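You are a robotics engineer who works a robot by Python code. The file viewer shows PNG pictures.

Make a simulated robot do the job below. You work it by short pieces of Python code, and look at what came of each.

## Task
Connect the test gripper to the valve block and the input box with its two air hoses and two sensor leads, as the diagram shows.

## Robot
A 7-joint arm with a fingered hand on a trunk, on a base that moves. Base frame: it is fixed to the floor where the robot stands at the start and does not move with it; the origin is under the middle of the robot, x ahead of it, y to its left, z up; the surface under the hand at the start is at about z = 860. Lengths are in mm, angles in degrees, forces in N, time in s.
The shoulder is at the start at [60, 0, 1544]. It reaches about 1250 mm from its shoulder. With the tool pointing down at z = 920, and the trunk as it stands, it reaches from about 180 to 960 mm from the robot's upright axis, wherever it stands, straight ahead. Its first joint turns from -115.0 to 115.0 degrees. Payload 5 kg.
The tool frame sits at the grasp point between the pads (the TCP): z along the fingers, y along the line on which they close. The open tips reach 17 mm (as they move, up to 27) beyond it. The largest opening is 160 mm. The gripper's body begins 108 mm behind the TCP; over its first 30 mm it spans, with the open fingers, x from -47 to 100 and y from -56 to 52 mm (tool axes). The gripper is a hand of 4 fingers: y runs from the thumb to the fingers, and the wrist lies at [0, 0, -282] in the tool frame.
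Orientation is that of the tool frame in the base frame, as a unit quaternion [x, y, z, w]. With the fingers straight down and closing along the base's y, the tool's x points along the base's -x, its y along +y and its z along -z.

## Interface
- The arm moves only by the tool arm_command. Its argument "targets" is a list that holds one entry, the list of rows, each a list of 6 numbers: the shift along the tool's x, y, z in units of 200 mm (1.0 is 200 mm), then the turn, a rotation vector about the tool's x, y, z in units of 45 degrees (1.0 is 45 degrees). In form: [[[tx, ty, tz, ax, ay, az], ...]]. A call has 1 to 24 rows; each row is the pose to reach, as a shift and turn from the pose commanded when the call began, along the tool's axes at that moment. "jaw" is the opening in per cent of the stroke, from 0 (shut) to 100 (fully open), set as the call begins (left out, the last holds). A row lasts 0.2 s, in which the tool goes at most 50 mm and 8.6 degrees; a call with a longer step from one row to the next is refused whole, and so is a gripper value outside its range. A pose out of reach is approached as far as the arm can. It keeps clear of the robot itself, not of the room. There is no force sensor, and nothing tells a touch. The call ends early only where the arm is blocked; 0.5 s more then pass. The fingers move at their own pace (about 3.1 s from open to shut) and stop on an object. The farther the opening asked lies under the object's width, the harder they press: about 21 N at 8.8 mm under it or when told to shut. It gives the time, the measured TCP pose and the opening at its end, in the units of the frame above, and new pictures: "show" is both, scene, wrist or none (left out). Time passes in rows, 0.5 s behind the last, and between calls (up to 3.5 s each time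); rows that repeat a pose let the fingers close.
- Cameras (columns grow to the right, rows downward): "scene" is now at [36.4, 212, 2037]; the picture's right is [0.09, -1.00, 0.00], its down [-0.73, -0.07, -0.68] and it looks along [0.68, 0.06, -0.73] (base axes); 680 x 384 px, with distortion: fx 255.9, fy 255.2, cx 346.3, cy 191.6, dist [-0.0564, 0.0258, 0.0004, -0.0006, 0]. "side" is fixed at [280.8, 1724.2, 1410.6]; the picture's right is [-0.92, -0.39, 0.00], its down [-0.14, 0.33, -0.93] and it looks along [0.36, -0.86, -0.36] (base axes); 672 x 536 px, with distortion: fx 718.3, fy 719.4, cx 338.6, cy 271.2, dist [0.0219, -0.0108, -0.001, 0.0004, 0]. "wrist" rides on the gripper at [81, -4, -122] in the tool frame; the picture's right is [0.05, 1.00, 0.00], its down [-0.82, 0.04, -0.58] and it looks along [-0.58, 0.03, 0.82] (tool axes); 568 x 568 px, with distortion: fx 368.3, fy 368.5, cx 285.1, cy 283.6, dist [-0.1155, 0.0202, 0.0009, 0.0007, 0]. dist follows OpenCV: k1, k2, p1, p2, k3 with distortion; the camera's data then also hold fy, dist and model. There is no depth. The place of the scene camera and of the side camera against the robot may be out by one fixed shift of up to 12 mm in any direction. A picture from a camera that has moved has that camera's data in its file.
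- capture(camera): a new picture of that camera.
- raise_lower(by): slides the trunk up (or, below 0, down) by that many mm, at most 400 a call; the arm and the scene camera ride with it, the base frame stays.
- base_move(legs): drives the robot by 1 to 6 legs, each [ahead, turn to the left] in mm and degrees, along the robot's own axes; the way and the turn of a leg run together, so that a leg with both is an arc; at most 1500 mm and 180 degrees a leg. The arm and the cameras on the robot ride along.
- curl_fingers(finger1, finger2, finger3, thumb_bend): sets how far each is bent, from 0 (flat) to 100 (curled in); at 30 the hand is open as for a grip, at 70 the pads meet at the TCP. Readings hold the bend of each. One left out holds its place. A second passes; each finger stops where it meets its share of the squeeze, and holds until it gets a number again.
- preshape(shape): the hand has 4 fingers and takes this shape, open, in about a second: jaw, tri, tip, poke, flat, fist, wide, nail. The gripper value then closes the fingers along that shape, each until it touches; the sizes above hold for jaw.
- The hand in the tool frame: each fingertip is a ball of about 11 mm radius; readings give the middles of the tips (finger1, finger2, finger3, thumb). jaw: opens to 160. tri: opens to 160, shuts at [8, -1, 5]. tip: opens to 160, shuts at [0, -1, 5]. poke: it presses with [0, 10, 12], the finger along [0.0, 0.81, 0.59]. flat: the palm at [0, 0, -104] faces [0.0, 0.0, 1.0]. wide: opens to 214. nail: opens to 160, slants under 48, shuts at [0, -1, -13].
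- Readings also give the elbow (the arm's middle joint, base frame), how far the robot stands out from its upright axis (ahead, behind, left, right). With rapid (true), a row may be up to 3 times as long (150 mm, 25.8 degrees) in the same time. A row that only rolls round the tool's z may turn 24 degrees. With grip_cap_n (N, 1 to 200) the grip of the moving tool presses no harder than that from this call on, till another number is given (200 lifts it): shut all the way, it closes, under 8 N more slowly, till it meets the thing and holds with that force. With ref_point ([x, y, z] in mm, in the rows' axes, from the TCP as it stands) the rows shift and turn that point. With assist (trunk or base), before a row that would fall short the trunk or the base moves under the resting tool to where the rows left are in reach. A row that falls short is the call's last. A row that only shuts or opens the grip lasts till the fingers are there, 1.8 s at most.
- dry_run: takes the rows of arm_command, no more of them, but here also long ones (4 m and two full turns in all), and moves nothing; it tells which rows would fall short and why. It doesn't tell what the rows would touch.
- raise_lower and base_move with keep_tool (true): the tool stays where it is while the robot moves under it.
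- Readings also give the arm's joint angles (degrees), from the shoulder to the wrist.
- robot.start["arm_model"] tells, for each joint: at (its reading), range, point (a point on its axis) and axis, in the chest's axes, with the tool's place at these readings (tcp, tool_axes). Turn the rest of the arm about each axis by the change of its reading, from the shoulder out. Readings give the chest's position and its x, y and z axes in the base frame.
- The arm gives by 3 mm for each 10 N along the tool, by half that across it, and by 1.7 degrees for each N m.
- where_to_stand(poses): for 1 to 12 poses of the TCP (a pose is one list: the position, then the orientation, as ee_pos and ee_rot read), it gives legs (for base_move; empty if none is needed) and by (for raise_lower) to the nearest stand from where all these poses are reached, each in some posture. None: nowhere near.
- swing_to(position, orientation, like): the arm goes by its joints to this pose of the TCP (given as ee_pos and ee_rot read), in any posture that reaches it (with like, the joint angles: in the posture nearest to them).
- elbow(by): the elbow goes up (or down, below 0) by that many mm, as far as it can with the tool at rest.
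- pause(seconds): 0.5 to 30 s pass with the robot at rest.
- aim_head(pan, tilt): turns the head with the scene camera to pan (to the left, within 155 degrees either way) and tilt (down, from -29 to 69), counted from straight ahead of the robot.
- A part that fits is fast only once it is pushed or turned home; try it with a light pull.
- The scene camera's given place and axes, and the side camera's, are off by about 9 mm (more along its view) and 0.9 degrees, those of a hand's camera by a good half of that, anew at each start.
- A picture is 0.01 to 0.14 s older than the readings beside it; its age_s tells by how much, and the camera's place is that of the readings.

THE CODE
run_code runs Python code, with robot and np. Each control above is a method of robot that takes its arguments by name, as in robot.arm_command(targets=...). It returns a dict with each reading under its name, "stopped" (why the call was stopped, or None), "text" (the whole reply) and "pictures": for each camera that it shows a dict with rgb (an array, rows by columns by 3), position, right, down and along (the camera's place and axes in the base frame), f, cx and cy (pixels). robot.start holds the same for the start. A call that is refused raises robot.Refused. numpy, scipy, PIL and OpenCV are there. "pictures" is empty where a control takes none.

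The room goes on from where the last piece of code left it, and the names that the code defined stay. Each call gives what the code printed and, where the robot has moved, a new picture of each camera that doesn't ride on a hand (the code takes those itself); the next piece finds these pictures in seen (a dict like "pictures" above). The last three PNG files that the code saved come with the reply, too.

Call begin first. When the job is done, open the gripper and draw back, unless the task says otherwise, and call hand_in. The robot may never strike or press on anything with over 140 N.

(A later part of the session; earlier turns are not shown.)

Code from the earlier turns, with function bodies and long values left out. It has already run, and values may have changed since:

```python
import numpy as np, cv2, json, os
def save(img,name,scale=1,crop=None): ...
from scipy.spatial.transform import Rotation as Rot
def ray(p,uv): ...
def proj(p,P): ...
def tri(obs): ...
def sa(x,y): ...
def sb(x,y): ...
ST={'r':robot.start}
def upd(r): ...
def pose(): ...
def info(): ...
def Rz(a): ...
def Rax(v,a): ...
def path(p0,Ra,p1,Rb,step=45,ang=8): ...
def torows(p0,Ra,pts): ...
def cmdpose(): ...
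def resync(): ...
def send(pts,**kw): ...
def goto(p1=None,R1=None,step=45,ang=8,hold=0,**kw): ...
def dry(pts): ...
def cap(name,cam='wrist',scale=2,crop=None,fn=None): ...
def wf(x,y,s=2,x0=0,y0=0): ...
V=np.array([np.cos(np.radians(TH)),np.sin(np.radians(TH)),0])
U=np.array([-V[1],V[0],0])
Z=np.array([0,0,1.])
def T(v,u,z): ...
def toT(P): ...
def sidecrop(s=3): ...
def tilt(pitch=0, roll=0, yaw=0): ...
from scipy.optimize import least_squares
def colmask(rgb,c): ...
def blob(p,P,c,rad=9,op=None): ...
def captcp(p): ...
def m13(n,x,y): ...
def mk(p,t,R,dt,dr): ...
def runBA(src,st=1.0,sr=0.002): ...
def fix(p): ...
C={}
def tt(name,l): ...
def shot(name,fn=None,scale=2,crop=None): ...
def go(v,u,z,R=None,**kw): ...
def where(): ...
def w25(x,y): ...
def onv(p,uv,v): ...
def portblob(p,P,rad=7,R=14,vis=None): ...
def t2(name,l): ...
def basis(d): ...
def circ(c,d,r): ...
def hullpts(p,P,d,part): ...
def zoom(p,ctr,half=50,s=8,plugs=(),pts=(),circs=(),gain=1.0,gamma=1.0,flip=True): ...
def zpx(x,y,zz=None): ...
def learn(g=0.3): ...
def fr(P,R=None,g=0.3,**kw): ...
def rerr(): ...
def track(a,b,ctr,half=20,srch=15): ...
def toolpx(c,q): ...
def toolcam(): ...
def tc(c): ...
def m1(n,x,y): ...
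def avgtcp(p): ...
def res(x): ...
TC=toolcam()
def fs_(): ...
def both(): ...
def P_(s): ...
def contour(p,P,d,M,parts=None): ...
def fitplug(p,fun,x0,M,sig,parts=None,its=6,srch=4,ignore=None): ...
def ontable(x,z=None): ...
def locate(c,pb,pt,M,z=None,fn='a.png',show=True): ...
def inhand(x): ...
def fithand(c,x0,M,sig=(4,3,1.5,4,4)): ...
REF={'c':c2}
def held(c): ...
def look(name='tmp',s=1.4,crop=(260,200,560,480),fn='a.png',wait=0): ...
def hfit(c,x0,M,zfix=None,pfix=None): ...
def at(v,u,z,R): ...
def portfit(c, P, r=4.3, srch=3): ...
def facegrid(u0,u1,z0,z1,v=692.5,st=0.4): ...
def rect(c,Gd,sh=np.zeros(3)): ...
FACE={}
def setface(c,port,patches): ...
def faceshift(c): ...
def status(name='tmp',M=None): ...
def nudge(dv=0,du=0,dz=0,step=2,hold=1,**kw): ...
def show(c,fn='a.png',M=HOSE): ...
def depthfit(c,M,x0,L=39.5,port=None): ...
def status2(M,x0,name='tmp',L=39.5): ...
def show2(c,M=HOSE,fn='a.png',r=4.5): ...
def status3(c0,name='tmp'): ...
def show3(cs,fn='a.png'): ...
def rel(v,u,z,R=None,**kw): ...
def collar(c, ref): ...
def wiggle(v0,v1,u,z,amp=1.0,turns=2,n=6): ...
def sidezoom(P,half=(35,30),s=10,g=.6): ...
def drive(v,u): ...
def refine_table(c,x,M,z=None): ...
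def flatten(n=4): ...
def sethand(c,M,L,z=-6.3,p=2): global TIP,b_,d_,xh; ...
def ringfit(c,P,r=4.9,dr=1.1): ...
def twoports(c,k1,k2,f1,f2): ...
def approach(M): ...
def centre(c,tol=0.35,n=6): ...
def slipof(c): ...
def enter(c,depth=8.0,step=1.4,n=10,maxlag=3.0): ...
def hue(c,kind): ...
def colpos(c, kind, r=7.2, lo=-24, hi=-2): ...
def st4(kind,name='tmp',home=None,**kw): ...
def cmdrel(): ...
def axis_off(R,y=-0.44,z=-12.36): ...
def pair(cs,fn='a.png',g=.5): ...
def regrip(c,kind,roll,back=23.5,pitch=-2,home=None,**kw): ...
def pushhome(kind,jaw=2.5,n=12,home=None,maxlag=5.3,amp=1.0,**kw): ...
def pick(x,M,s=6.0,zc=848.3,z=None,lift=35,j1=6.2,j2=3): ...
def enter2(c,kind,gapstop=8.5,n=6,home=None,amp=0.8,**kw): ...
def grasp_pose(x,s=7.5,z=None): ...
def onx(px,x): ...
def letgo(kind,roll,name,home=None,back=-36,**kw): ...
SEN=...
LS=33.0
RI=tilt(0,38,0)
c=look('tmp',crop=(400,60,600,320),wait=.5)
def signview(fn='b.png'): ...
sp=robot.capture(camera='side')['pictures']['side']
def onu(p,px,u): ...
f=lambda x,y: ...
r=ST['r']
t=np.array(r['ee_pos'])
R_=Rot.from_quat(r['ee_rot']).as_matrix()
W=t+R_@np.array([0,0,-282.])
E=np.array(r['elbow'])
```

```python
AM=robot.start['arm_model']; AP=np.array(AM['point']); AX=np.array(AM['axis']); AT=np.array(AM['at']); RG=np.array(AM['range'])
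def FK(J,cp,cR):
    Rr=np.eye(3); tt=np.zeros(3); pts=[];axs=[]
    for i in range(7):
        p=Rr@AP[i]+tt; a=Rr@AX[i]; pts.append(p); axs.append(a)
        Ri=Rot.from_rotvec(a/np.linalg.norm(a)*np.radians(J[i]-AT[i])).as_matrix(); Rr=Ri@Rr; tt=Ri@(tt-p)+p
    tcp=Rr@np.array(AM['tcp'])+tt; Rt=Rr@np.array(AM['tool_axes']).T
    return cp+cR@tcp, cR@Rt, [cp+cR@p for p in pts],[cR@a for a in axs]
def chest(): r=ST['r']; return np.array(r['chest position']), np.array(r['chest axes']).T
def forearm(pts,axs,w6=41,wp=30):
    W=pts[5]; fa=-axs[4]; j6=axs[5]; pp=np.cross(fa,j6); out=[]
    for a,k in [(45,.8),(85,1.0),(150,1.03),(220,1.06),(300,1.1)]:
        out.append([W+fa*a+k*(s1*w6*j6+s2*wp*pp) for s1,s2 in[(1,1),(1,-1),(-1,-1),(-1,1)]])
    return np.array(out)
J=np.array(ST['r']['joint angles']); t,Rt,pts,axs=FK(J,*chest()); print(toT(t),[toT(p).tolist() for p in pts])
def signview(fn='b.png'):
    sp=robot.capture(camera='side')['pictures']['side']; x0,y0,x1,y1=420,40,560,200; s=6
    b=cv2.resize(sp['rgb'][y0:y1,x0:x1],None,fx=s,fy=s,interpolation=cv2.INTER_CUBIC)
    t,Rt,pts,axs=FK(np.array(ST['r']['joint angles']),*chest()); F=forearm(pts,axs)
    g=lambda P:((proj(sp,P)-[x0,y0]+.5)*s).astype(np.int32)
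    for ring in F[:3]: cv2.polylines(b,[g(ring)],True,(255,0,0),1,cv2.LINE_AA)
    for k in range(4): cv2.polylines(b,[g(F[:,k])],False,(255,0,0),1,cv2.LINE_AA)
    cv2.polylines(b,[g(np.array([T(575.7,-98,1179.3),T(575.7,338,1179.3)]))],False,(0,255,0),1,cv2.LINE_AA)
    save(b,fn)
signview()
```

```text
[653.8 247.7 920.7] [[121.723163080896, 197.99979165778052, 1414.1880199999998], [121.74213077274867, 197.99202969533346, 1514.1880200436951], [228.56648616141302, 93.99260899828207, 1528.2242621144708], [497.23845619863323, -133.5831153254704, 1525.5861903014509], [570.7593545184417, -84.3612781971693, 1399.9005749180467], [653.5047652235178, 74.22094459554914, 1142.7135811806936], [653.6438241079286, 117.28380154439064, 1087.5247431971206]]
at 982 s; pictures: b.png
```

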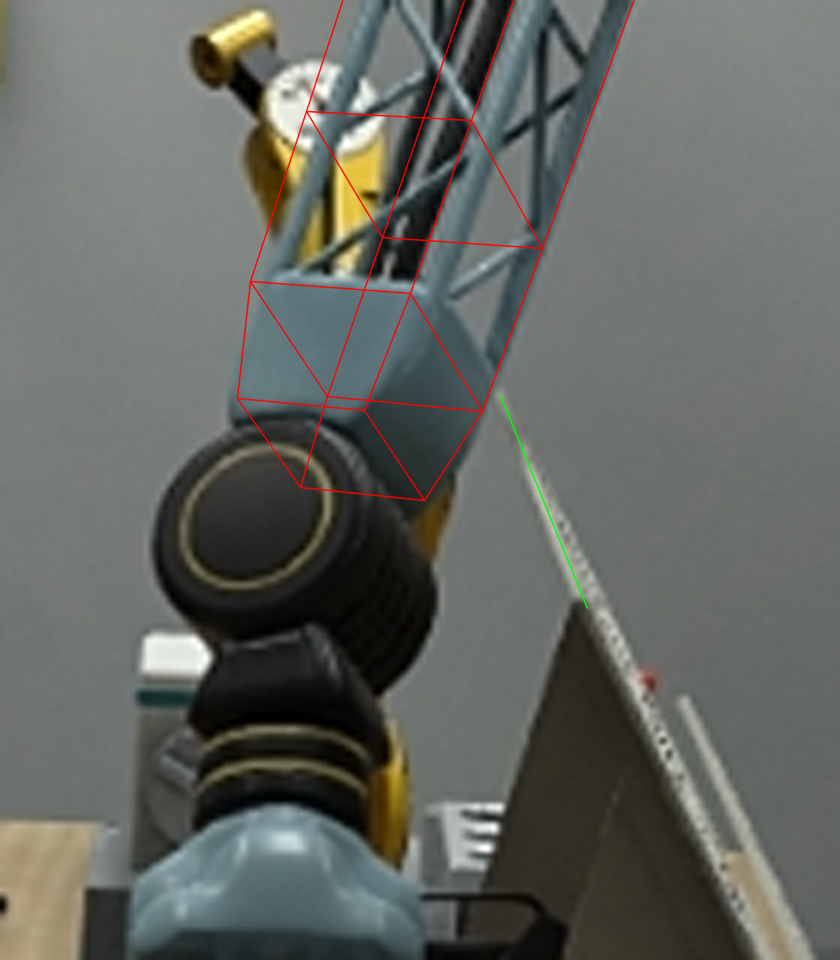

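```python
def IK(P,R,J0,cp,cR,j3):
    def rs(x):
        J=np.r_[x[:2],j3,x[2:]]; t,Rt,_,_=FK(J,cp,cR); return np.r_[t-P,200*Rot.from_matrix(Rt@R.T).as_rotvec()]
    s=least_squares(rs,np.r_[J0[:2],J0[3:]]); return np.r_[s.x[:2],j3,s.x[2:]],np.linalg.norm(s.fun)
def signgap(J,cp,cR):
    t,Rt,pts,axs=FK(J,cp,cR); F=forearm(pts,axs,44,32); best=1e9
    for k in range(4):
        for i in range(4):
            for f_ in np.linspace(0,1,8):
                q=toT(F[i,k]*(1-f_)+F[i+1,k]*f_); du=max(0,-98-q[1]); d=np.sqrt((q[0]-577)**2+(q[2]-1180)**2+du**2)
                if q[0]<577 and q[2]<1185 and du==0: d=-d
                best=min(best,d)
    return round(best,1),toT(pts[3])
cp,cR=chest(); J=np.array(ST['r']['joint angles']); print('now',signgap(J,cp,cR))
for roll,P in [(38,T(654,246,887)),(38,T(660,249,881))]:
  for dz in (0,80):
    J0=J.copy()
    for j3 in (34,28,22,16,10,4):
        J1,e=IK(P,tilt(0,roll),J0,cp+Z*dz,cR,j3); J0=J1; print(roll,toT(P),dz,J1,round(e,2),signgap(J1,cp+Z*dz,cR))
```

```text
now (np.float64(11.6), array([ 497.2, -133.6, 1525.6]))
38 [654. 246. 887.] 0 [  44.3   88.4   34.   100.6  -13.7   16.8 -111.6] 0.0 (np.float64(-3.5), array([ 496.5, -133.9, 1492.2]))
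38 [654. 246. 887.] 0 [  38.9   85.2   28.   100.6   13.9   16.8 -135. ] 0.0 (np.float64(4.8), array([ 524.1, -100.7, 1518.1]))
38 [654. 246. 887.] 0 [  33.4   82.6   22.   100.6   36.5   19.6 -153.7] 0.0 (np.float64(12.3), array([ 548. ,  -64.4, 1538.3]))
38 [654. 246. 887.] 0 [  28.    80.8   16.   100.5   52.3   23.9 -165.6] 0.0 (np.float64(21.4), array([ 568.3,  -25.8, 1553.1]))
38 [654. 246. 887.] 0 [  22.4   79.5   10.   100.5   63.3   29.  -172.7] 0.0 (np.float64(27.7), array([ 585.4,   14.3, 1563.1]))
38 [654. 246. 887.] 0 [  16.9   78.9    4.   100.5   71.4   34.4 -177. ] 0.0 (np.float64(31.9), array([ 599.1,   55.6, 1568.3]))
38 [654. 246. 887.] 80 [  44.3   97.6   34.    91.7  -19.5   18.1 -111. ] 0.0 (np.float64(-5.5), array([ 489. , -127.4, 1492.5]))
38 [654. 246. 887.] 80 [  38.9   94.4   28.    91.7    7.7   17.4 -133. ] 0.0 (np.float64(4.7), array([ 519.2,  -97.4, 1517.9]))
38 [654. 246. 887.] 80 [  33.5   91.8   22.    91.7   31.7   19.7 -152.2] 0.0 (np.float64(11.2), array([ 545.6,  -63.2, 1538.1]))
38 [654. 246. 887.] 80 [  28.    89.9   16.    91.7   49.3   23.7 -165.1] 0.0 (np.float64(21.0), array([ 568.1,  -26. , 1553. ]))
38 [654. 246. 887.] 80 [  22.5   88.7   10.    91.7   61.8   28.8 -172.9] 0.0 (np.float64(27.9), array([ 586.6,   13.6, 1563.2]))
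38 [654. 246. 887.] 80 [  16.9   88.     4.    91.7   71.1   34.3 -177.5] 0.0 (np.float64(32.5), array([ 601.3,   54.9, 1568.5]))
38 [660. 249. 881.] 0 [  43.6   89.1   34.    99.3  -13.2   17.1 -111.9] 0.0 (np.float64(4.8), array([ 500.4, -129. , 1486.3]))
38 [660. 249. 881.] 0 [  38.2   85.9   28.    99.2   13.9   17.2 -134.7] 0.0 (np.float64(8.1), array([ 527.5,  -96. , 1512. ]))
38 [660. 249. 881.] 0 [  32.8   83.4   22.    99.2   36.1   19.9 -152.9] 0.0 (np.float64(16.5), array([ 550.9,  -60. , 1532. ]))
38 [660. 249. 881.] 0 [  27.4   81.5   16.    99.2   51.8   24.2 -164.7] 0.0 (np.float64(24.1), array([ 570.9,  -21.7, 1546.7]))
38 [660. 249. 881.] 0 [  21.9   80.3   10.    99.2   62.8   29.2 -171.8] 0.0 (np.float64(30.6), array([ 587.5,   18.3, 1556.6]))
38 [660. 249. 881.] 0 [  16.5   79.6    4.    99.2   71.1   34.6 -176.1] 0.0 (np.float64(35.0), array([ 600.9,   59.4, 1561.8]))
38 [660. 249. 881.] 80 [  43.5   98.2   34.    90.3  -18.3   18.6 -111.8] 0.0 (np.float64(-4.2), array([ 492.8, -121.2, 1487.2]))
38 [660. 249. 881.] 80 [  38.2   95.1   28.    90.3    8.    17.9 -133. ] 0.0 (np.float64(7.0), array([ 522.4,  -91.6, 1512.1]))
38 [660. 249. 881.] 80 [  32.8   92.5   22.    90.3   31.4   20.1 -151.5] 0.0 (np.float64(15.2), array([ 548.1,  -57.8, 1531.9]))
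38 [660. 249. 881.] 80 [  27.4   90.7   16.    90.3   48.7   24.1 -164. ] 0.0 (np.float64(23.6), array([ 569.9,  -20.9, 1546.7]))
38 [660. 249. 881.] 80 [  21.9   89.4   10.    90.3   61.2   29.1 -171.8] 0.0 (np.float64(30.6), array([ 587.9,   18.2, 1556.6]))
38 [660. 249. 881.] 80 [  16.4   88.7    4.    90.3   70.6   34.5 -176.4] 0.0 (np.float64(35.3), array([ 602.1,   59.1, 1562. ]))
at 982 s; pictures: none, as the robot has not moved
```

```python
def gapnow():
    g=signgap(np.array(ST['r']['joint angles']),*chest()); print('sign gap',g[0],'J',ST['r']['joint angles'],'chest z',ST['r']['chest position'][2]); return g[0]
for i in range(4):
    j3=ST['r']['joint angles'][2]
    if j3<19.5: break
    upd(robot.elbow(by=float(np.clip((j3-18)*3,8,40)))); gapnow()
where(); signview()
```

```text
sign gap 23.2 J [36.4, 80.9, 25.6, 103.2, 26.3, 17.8, -144.2] chest z 1521.4
sign gap 31.3 J [29.8, 78.4, 18.3, 103.2, 48.2, 22.4, -161.8] chest z 1522.0
T [655.1 246.4 921. ] err [ 0.4 -0.3  0.1] J [29.8, 78.4, 18.3, 103.2, 48.2, 22.4, -161.8] elbowT [ 560.5  -36.8 1581.3] w 127.3 t 985.2
at 985 s; pictures: scene, side, b.png
```

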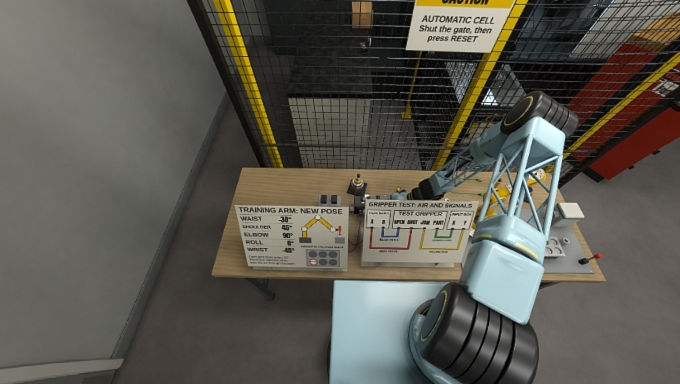

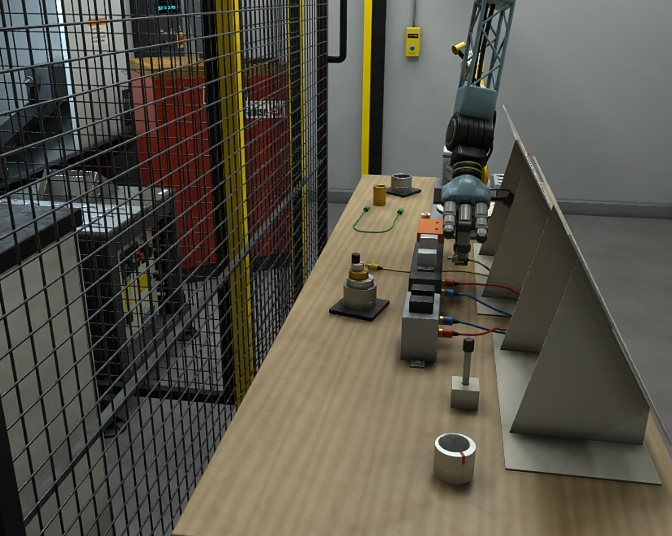

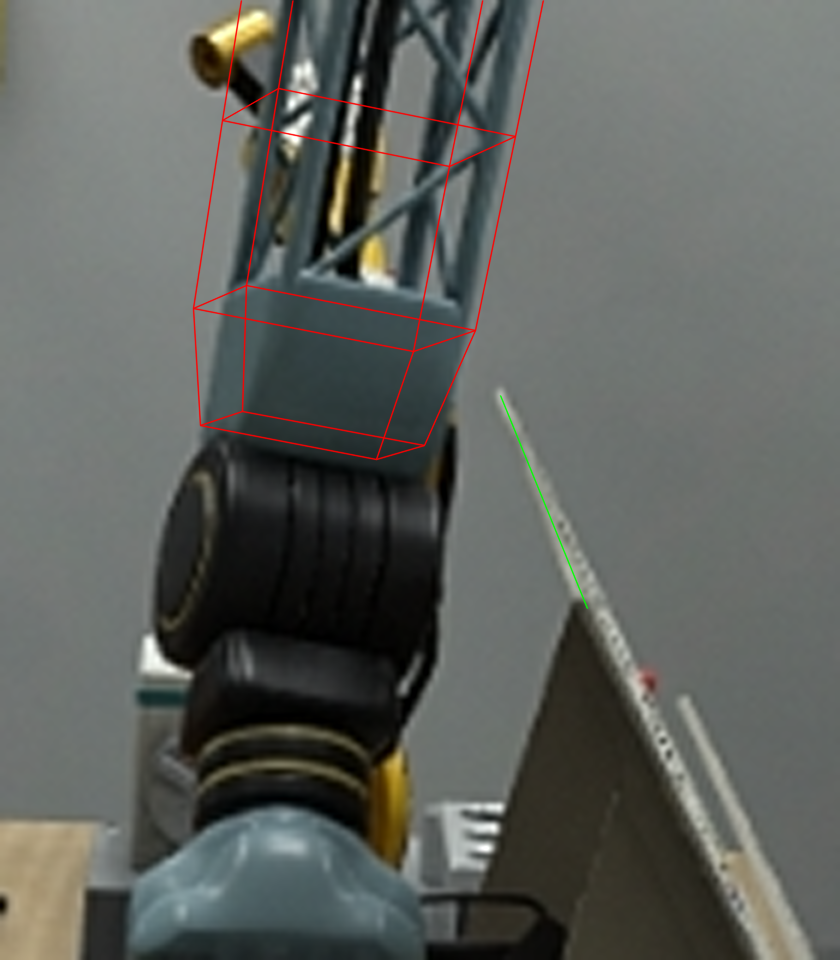

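```python
fr(at(684,241,908,RI),RI,step=8); g=gapnow()
if g>15:
    fr(at(683,241.5,891.5,RI),RI,step=8); gapnow()
c=look('J0',crop=(380,180,560,380),wait=0.5); sethand(c,SEN,LS,z=-7,p=1)
p1,p1s=twoports(c,'JAW','PART',lambda c,P:ringfit(c,P,3.6),lambda c,P:ringfit(c,P,3.6))
c['port']=p1; show(c,'b.png',M=SEN)
```

```text
sign gap 23.5 J [31.7, 80.8, 20.1, 101.6, 42.6, 20.8, -158.1] chest z 1522.4
sign gap 12.9 J [33.6, 84.0, 22.3, 99.7, 35.6, 19.1, -153.3] chest z 1527.2
held [-0.18, -1.78, 0.92]
T [653.1 247.1 888.8] err [-0.4  0.1  0.9] J [33.7, 84.0, 22.3, 99.7, 35.6, 19.0, -153.4] elbowT [ 549.3  -64.6 1537.9] w 127.3 t 988.1
in hand [ 4.  -1.6 -7.   1.  -0.6] (78, -0.13, 0.52) tip [-29.   -1.2  -6.4]
JAW [692.5 242.6 890.8] 3.53 -0.9 PART [692.5 192.5 891. ] 3.54 -0.99 dist 50.10 scaled [692.3 242.5 891. ]
at 988 s; pictures: scene, side, a.png, b.png
```

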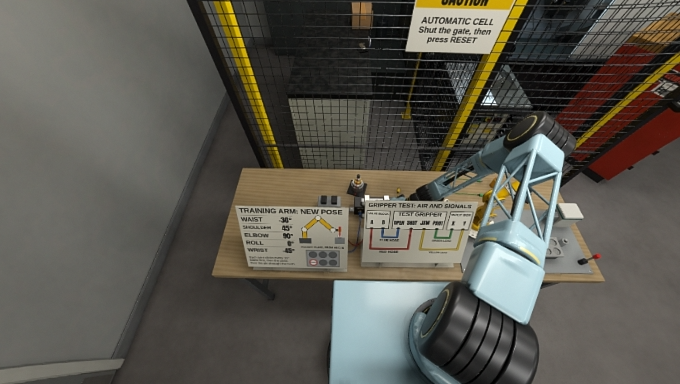

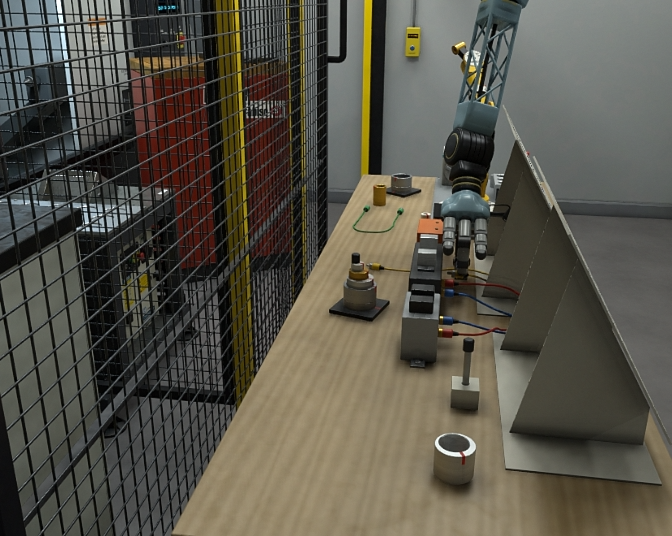

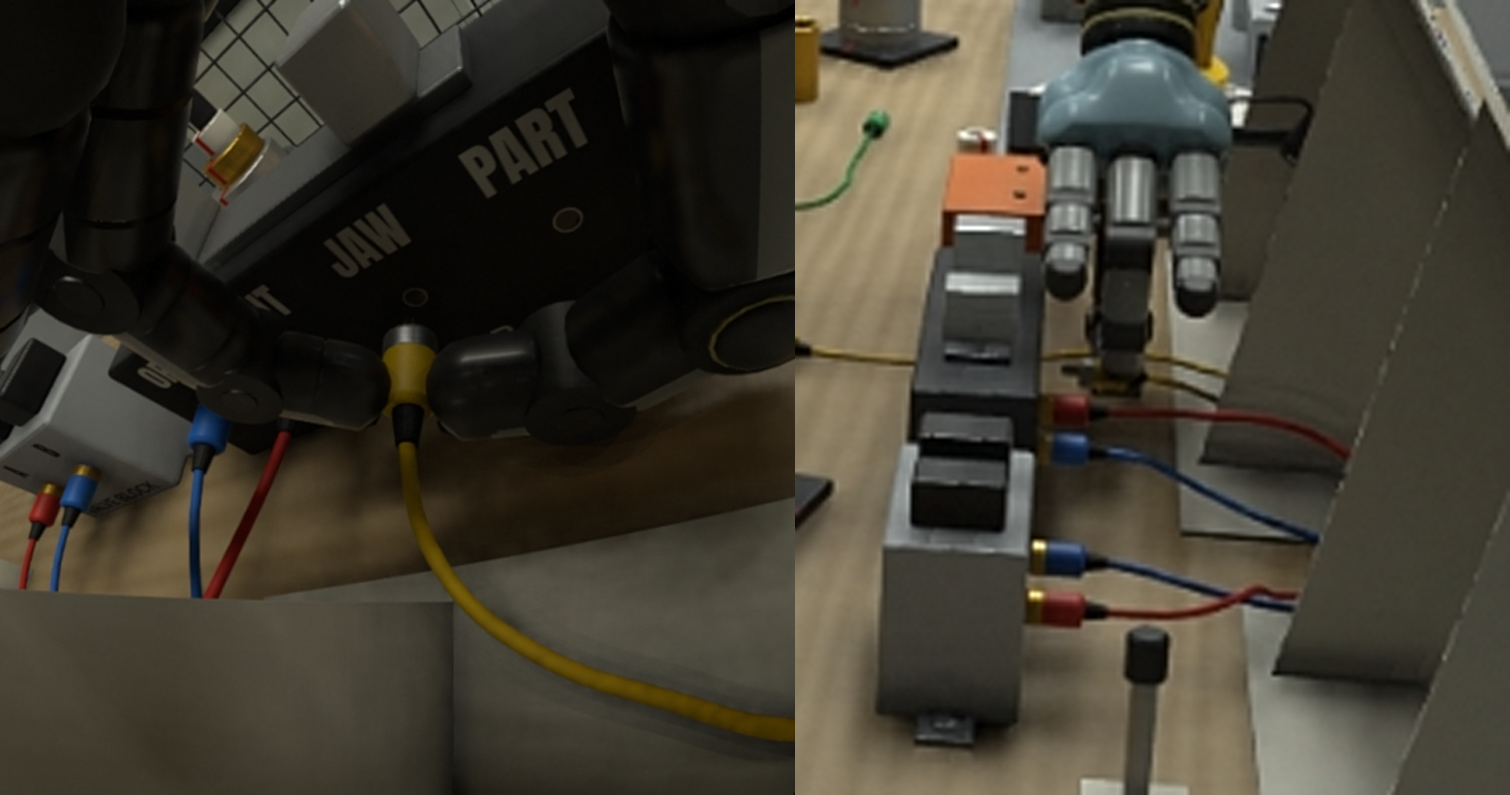

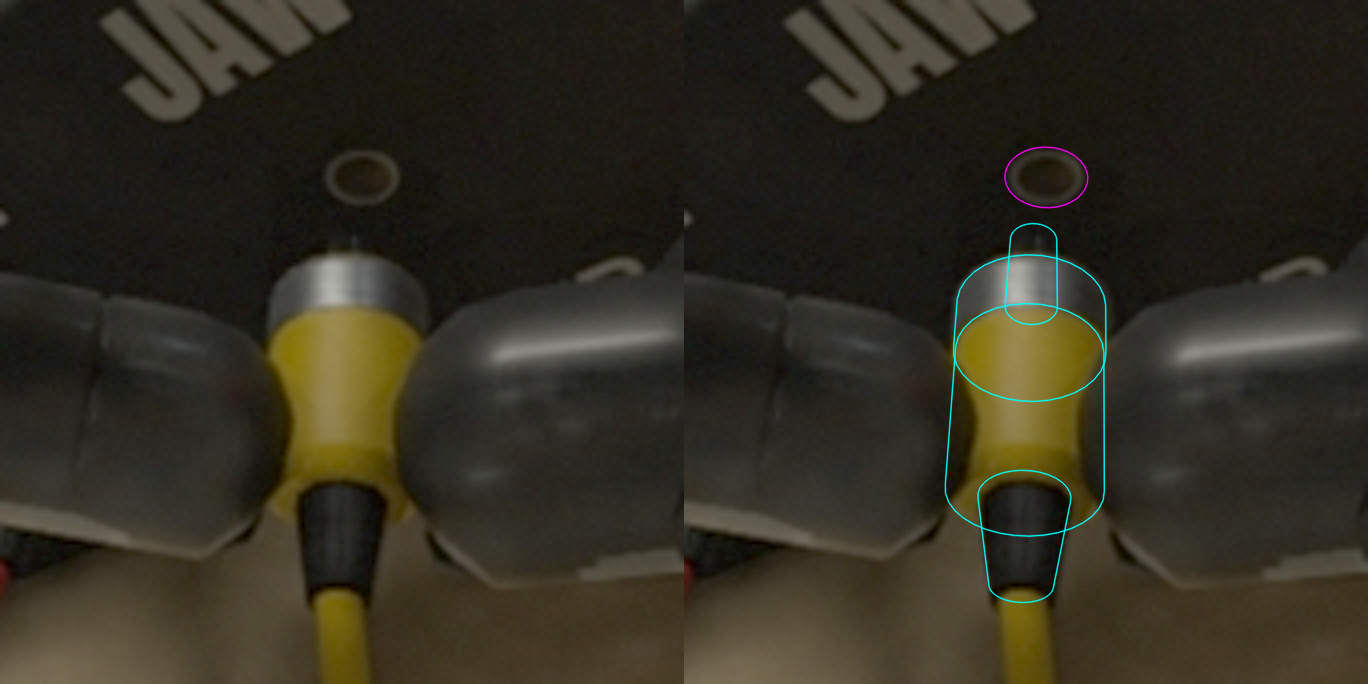

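```python
REF['c']=c
xh=np.array([3.7,-1.6,-7,1,-0.3]); b_,d_=inhand(xh); TIP=b_+LS*d_; print(TIP)
setface(c,p1,[(226,258,901,921),(176,210,901,921)])
upd(robot.elbow(by=15)); gapnow()
c=approach(SEN); gapnow(); c=centre(c,n=4); gapnow(); show(c,M=SEN)
```

```text
[-29.3  -1.4  -6.4]
sign gap 18.1 J [30.2, 86.2, 18.4, 96.5, 45.5, 21.5, -161.8] chest z 1556.9
cmd tip [-9.7 -0.6  1.2] | seen tip-port [-9.99, -0.07, 0.66] 0.06 | held [-0.18, -0.08, 0.99] boot [0.11, 0.55, 0.98] [0.01, 0.04, -0.05]
cmd tip [-4.7 -0.5  0.6] | seen tip-port [-5.06, -0.13, 1.41] 0.08 | held [-0.08, -0.03, 1.0] boot [0.09, -0.62, 0.98] [-0.09, 0.09, -0.15]
cmd tip [-1.2 -0.4 -0.5] | seen tip-port [-0.89, -0.6, -0.74] 0.1 | held [-0.1, -0.31, 0.98] boot [0.31, -0.27, 0.96] [-0.0, -0.07, -0.08]
sign gap 20.2 J [32.5, 88.7, 21.5, 93.9, 34.5, 20.3, -153.0] chest z 1567.0
cmd tip [-1.2  0.   0. ] | seen tip-port [-0.96, -0.28, -0.48] 0.1 | held [-0.05, -0.23, 0.98] boot [0.06, -0.16, 0.98] [-0.1, 0.02, 0.07]
cmd tip [-1.2  0.3  0.4] | seen tip-port [-1.01, -0.18, -0.12] 0.1 | held [-0.03, -0.21, 0.99] boot [0.31, 0.62, 0.96] [-0.1, 0.02, 0.07]
sign gap 20.6 J [32.5, 88.6, 21.6, 94.0, 34.6, 20.2, -153.0] chest z 1566.9
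at 992 s; pictures: scene, side, a.png
```

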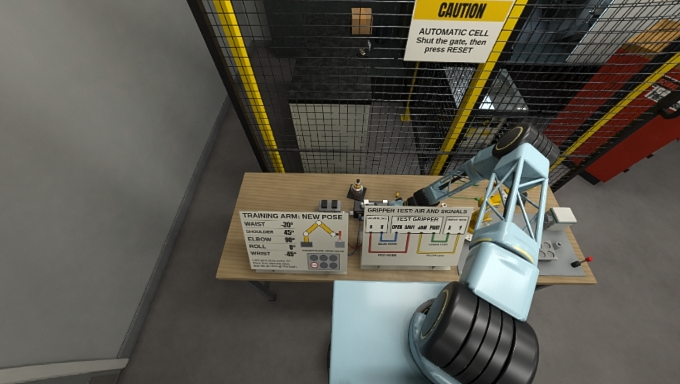

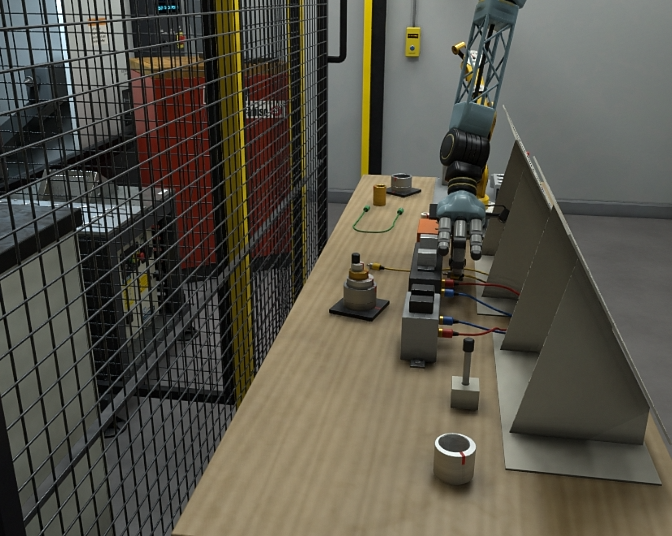

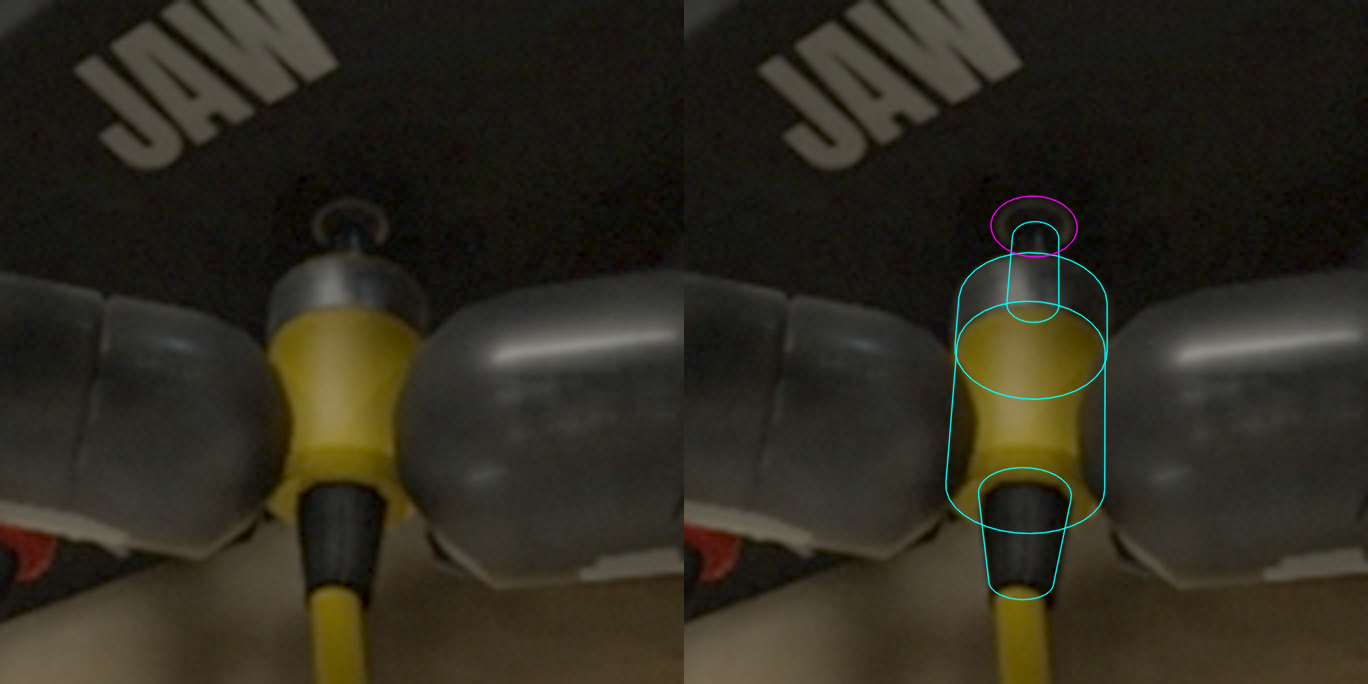

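```python
c=enter2(c,'yellow',gapstop=3,n=3,amp=0.6); gapnow()
```

```text
cmd tip [0.1 0.4 0.5] | seen tip-port [0.27, 0.89, 0.17] 0.12 | held [-2.15, -8.0, 0.83] boot [-1.38, -7.6, 0.93] [-0.1, 0.02, 0.07]
slip [-1.78, -8.11, 0.94]
sign gap 21.4 J [32.4, 88.6, 21.6, 93.9, 34.6, 20.2, -152.9] chest z 1566.9
at 993 s; pictures: scene, side, a.png
```

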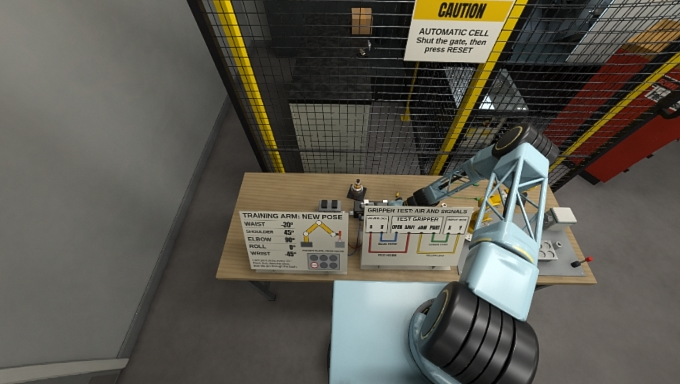

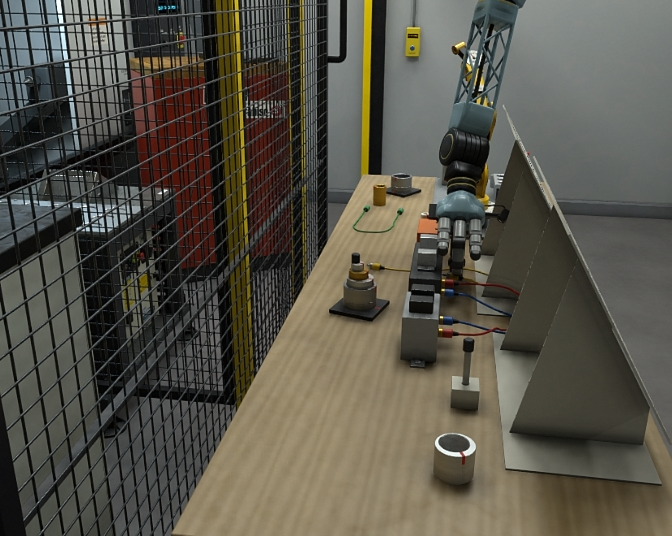

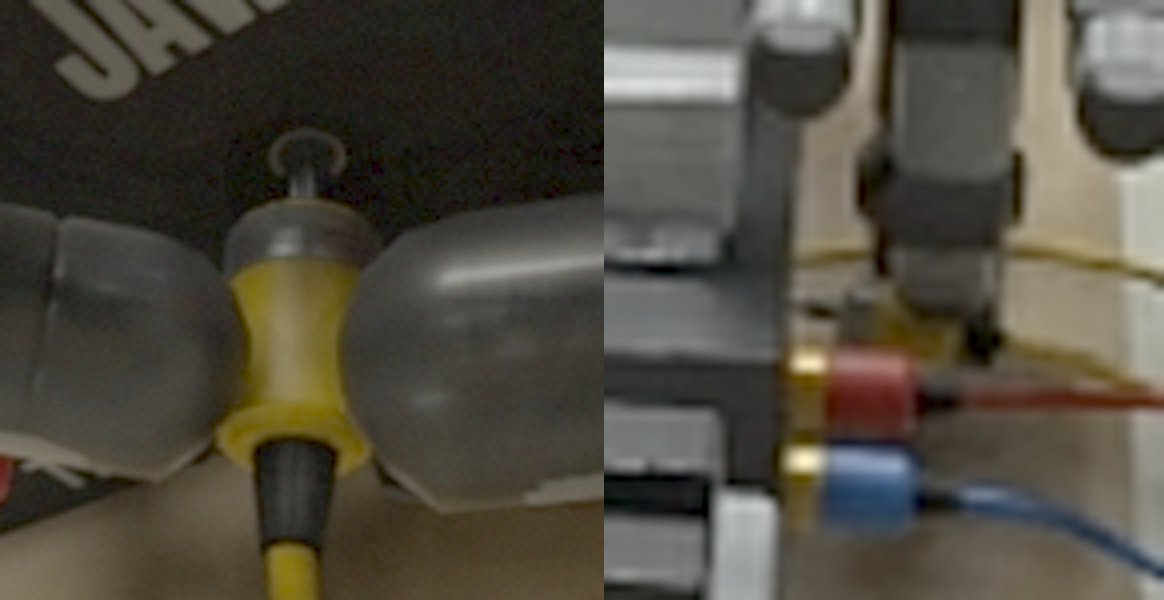

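```python
c=status(); fs_(); q=tc(c); ct=proj(TC,[-7,0,-7])[0]; out=[zoom(tc(C['J0']),ct,60,5,gamma=.55),zoom(q,ct,60,5,gamma=.55)]
x1,e=hfit(c,[5.5,-1.3,-5,-6,0],SEN); print(x1,e); out.append(zoom(q,ct,60,5,plugs=[(*inhand(x1),SEN)],gamma=.55))
save(np.hstack(out),'a.png'); save(sidezoom(FACE['port']-V*20,half=(30,24),s=16),'b.png')
```

```text
cmd tip [0.1 0.4 0.5] | seen tip-port [0.27, 0.89, 0.16] 0.13 | held [-2.16, -8.0, 0.83] boot [-1.37, -7.62, 0.92] [-0.1, 0.02, 0.07]
fingers 127.5 [4.0, 74.0, 1.0, 58.0] [[30.3, 121.6, -12.2], [0.7, 12.4, -12.9], [-31.0, 124.9, -15.1], [0.4, -17.5, -13.7]]
[ 4.6 -2.4 -4.2 -2.9  2.1] (57, 0.03, 0.28)
at 993 s; pictures: a.png, b.png
```

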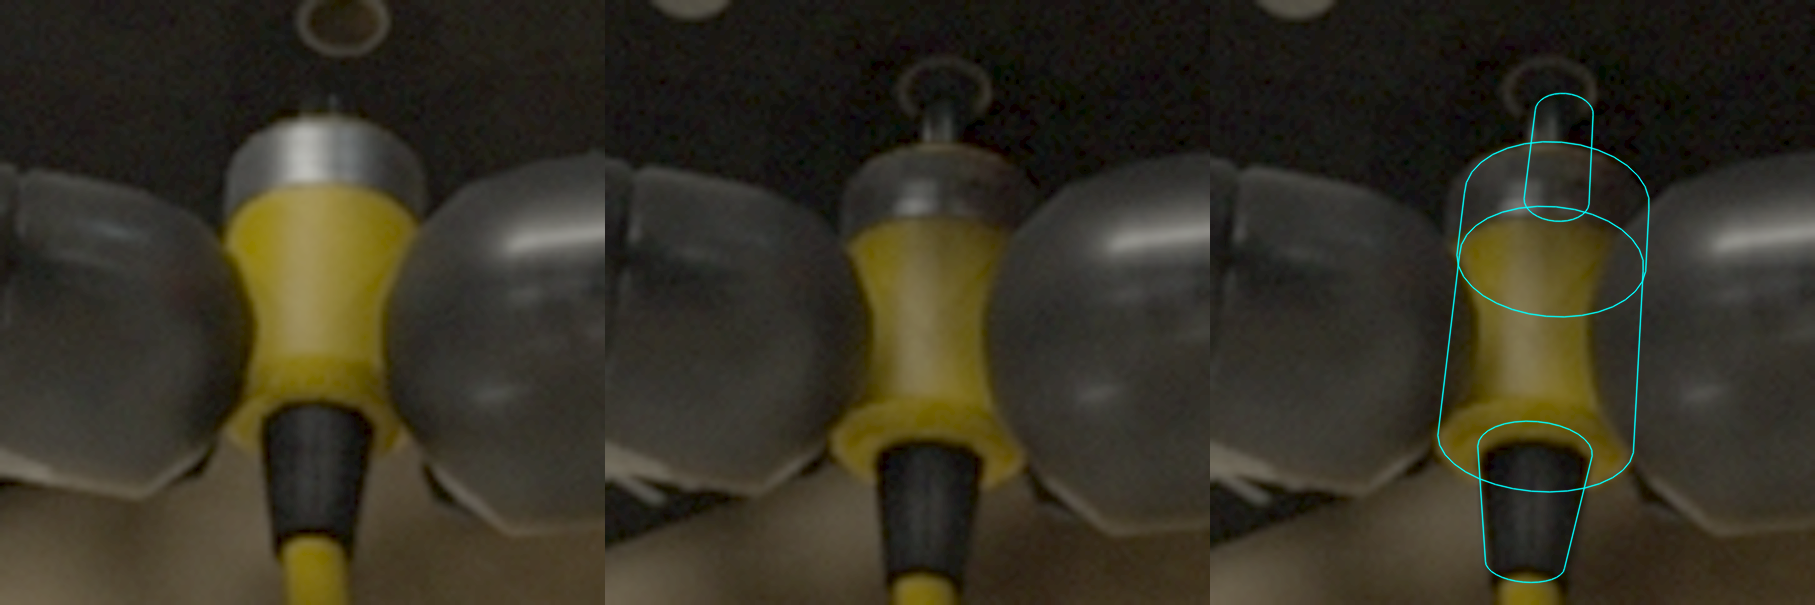

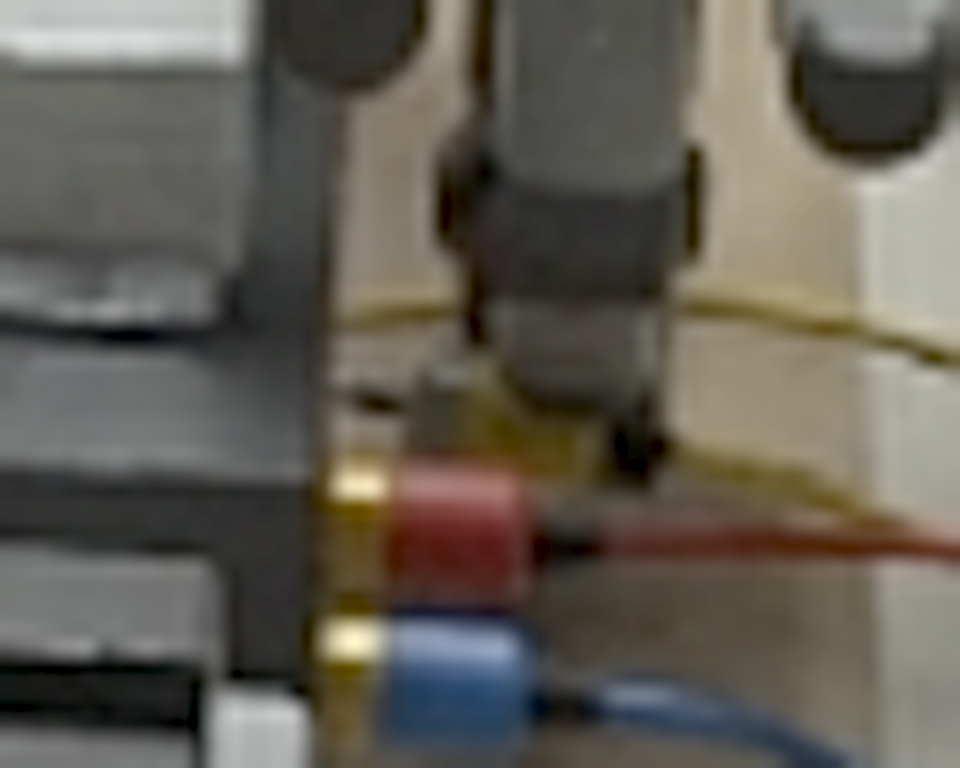

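```python
def pivot(a,tip,dv=0,ang=1.0):
    p0,R0=cmdpose(); X=p0+R0@tip; n=max(1,int(np.ceil(abs(a)/ang))); pts=[]
    for i in range(1,n+1):
        R=R0@Rot.from_euler('y',a*i/n,degrees=True).as_matrix(); pts.append((X+V*dv*i/n-R@tip,R))
    return send(pts+[pts[-1]])
REF['c']=c; c0=c
TIP=np.array([-29.6,-1.5,-6.4])
pivot(4,TIP,0.3); c1=status(); fs_()
pivot(4,TIP,0.3); c=status(); fs_(); gapnow()
ct=proj(TC,[-9,0,-7])[0]
save(np.hstack([zoom(tc(k),ct,60,5,gamma=.5) for k in (c0,c1,c)]),'a.png'); save(sidezoom(FACE['port']-V*20,half=(30,24),s=16),'b.png')
```

```text
cmd tip [0.7 0.3 0.4] | seen tip-port [0.79, 0.33, 0.89] 0.12 | held [-0.2, 0.3, 0.98] boot [-0.14, -0.54, 0.92] [0.17, -0.01, -0.2]
fingers 126.9 [4.0, 74.0, 0.0, 58.0] [[30.0, 120.2, -11.4], [-0.2, 13.3, -12.3], [-29.7, 126.6, -16.6], [0.4, -17.5, -13.7]]
cmd tip [1.  0.3 0.4] | seen tip-port [1.14, 0.01, 0.87] 0.13 | held [-0.17, 0.01, 0.88] boot [-0.62, -0.68, 0.91] [0.23, 0.07, -0.31]
fingers 126.8 [4.0, 74.0, 0.0, 58.0] [[30.0, 120.2, -11.4], [-0.1, 13.7, -12.1], [-29.7, 126.6, -16.6], [0.4, -17.5, -13.7]]
sign gap 57.1 J [25.1, 87.1, 15.3, 88.5, 32.1, 31.6, -145.2] chest z 1566.9
at 995 s; pictures: scene, side, a.png, b.png
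```

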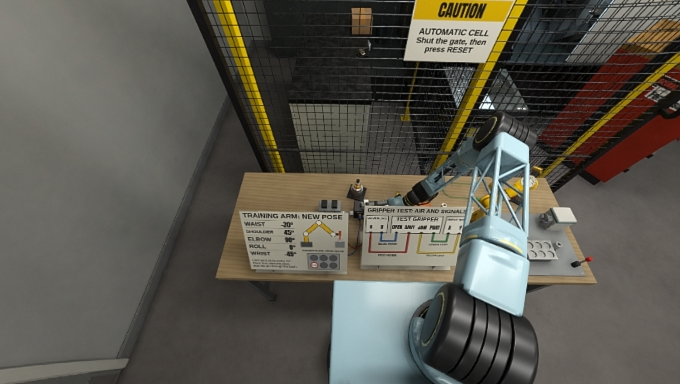

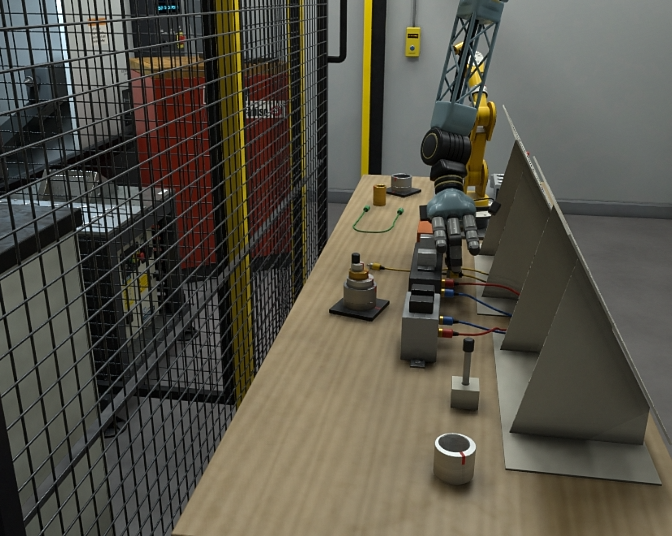

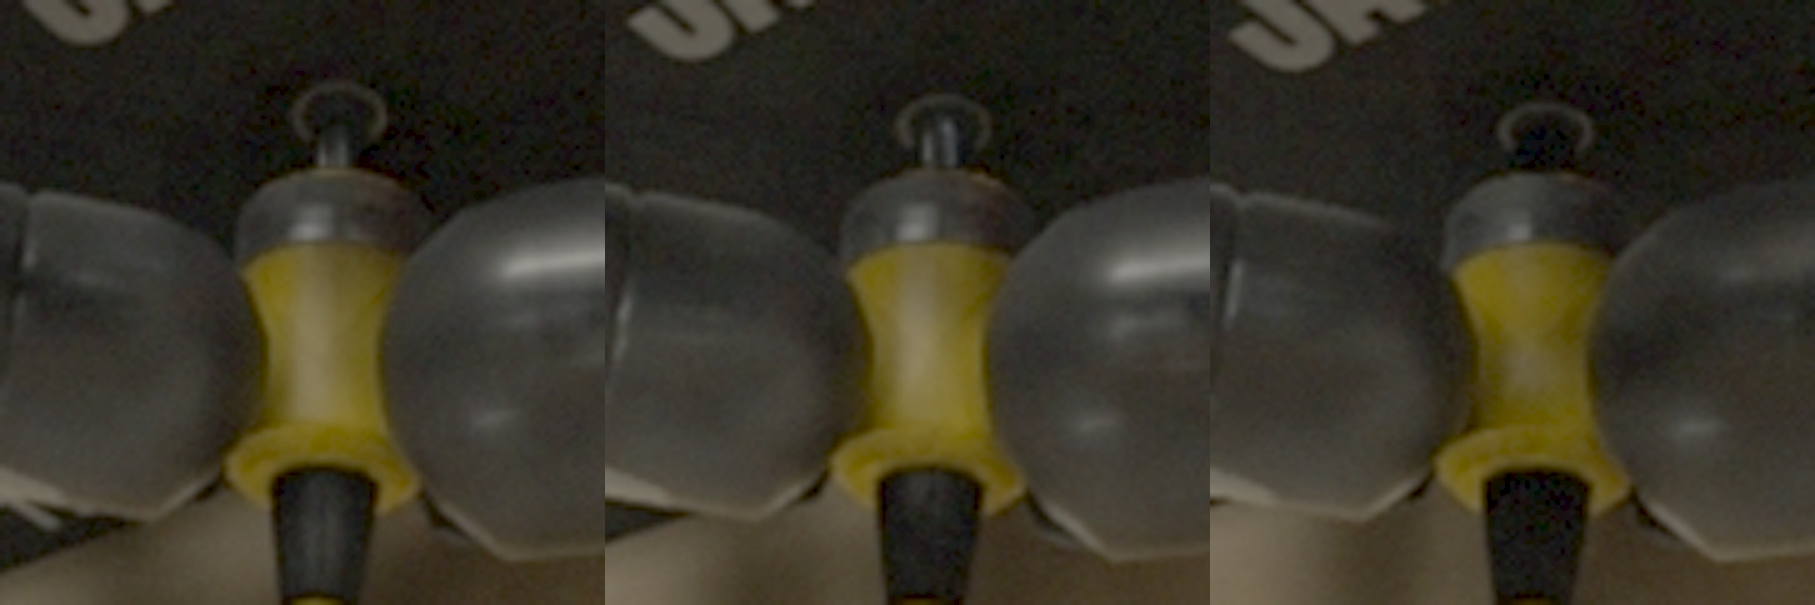

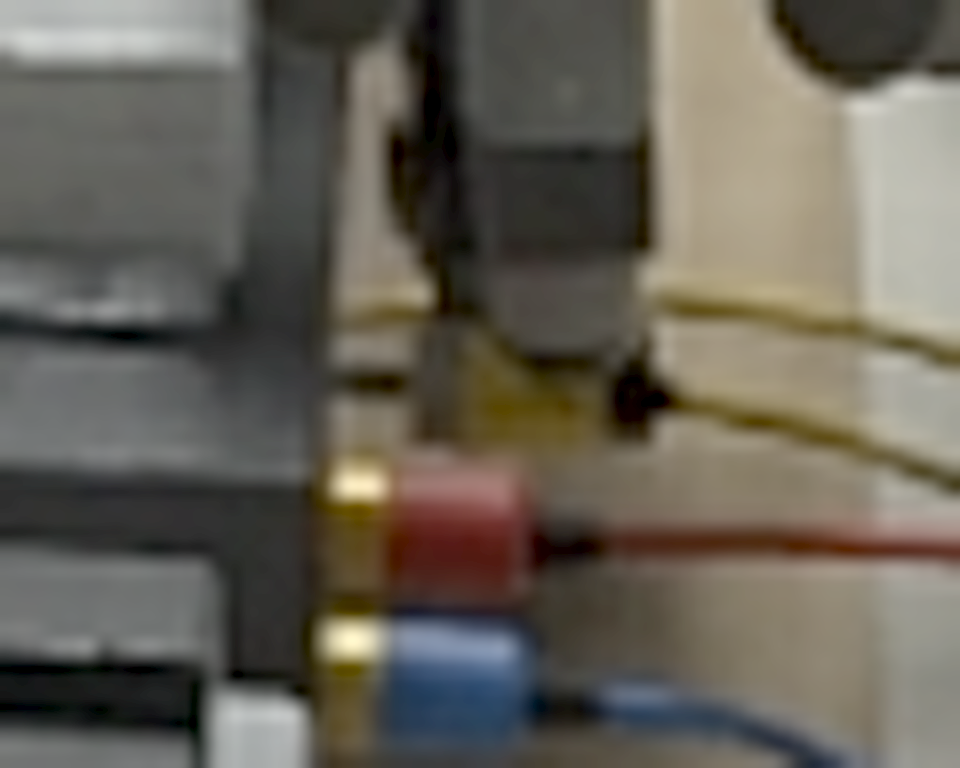

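```python
def axisview(c,M,gap,L0=23.1,half=60,s=5,g=.5):
    P=c['port']-V*(gap+L0); return zoom(c,proj(c,c['port']-V*19)[0],half,s,plugs=[(P,V,M)],circs=[(c['port'],V,3.55)],gamma=g)
REF['c']=c; ca=c
c=st4('yellow'); o=[axisview(c,SEN,c['gap'])]
nudge(1.0,0,0); c=st4('yellow'); print(slipof(c)); o.append(axisview(c,SEN,c['gap']))
if abs(slipof(c)[1])<1.5:
    nudge(1.0,0,0); c=st4('yellow'); print(slipof(c)); o.append(axisview(c,SEN,c['gap']))
save(np.hstack(o),'a.png'); save(sidezoom(FACE['port']-V*20,half=(30,24),s=16),'b.png')
```

```text
cmd [-29.2   2.8  -0.4] seen [-29.1   2.7   0.1] 0.13 lag -0.1 GAP 8.7 tips 13.7 -17.5 spare [4.0, 0.0]
cmd [-28.2   2.8  -0.4] seen [-28.8   2.7  -0.2] 0.13 lag 0.7 GAP 8.7 tips 12.1 -17.5 spare [4.0, 0.0]
[-0.02, -0.15, 0.99]
cmd [-27.2   2.8  -0.4] seen [-28.2   2.7  -0.3] 0.15 lag 1.0 GAP 8.0 tips 12.7 -17.5 spare [4.0, 0.0]
[-0.03, -0.26, 0.97]
at 996 s; pictures: scene, side, a.png, b.png
```

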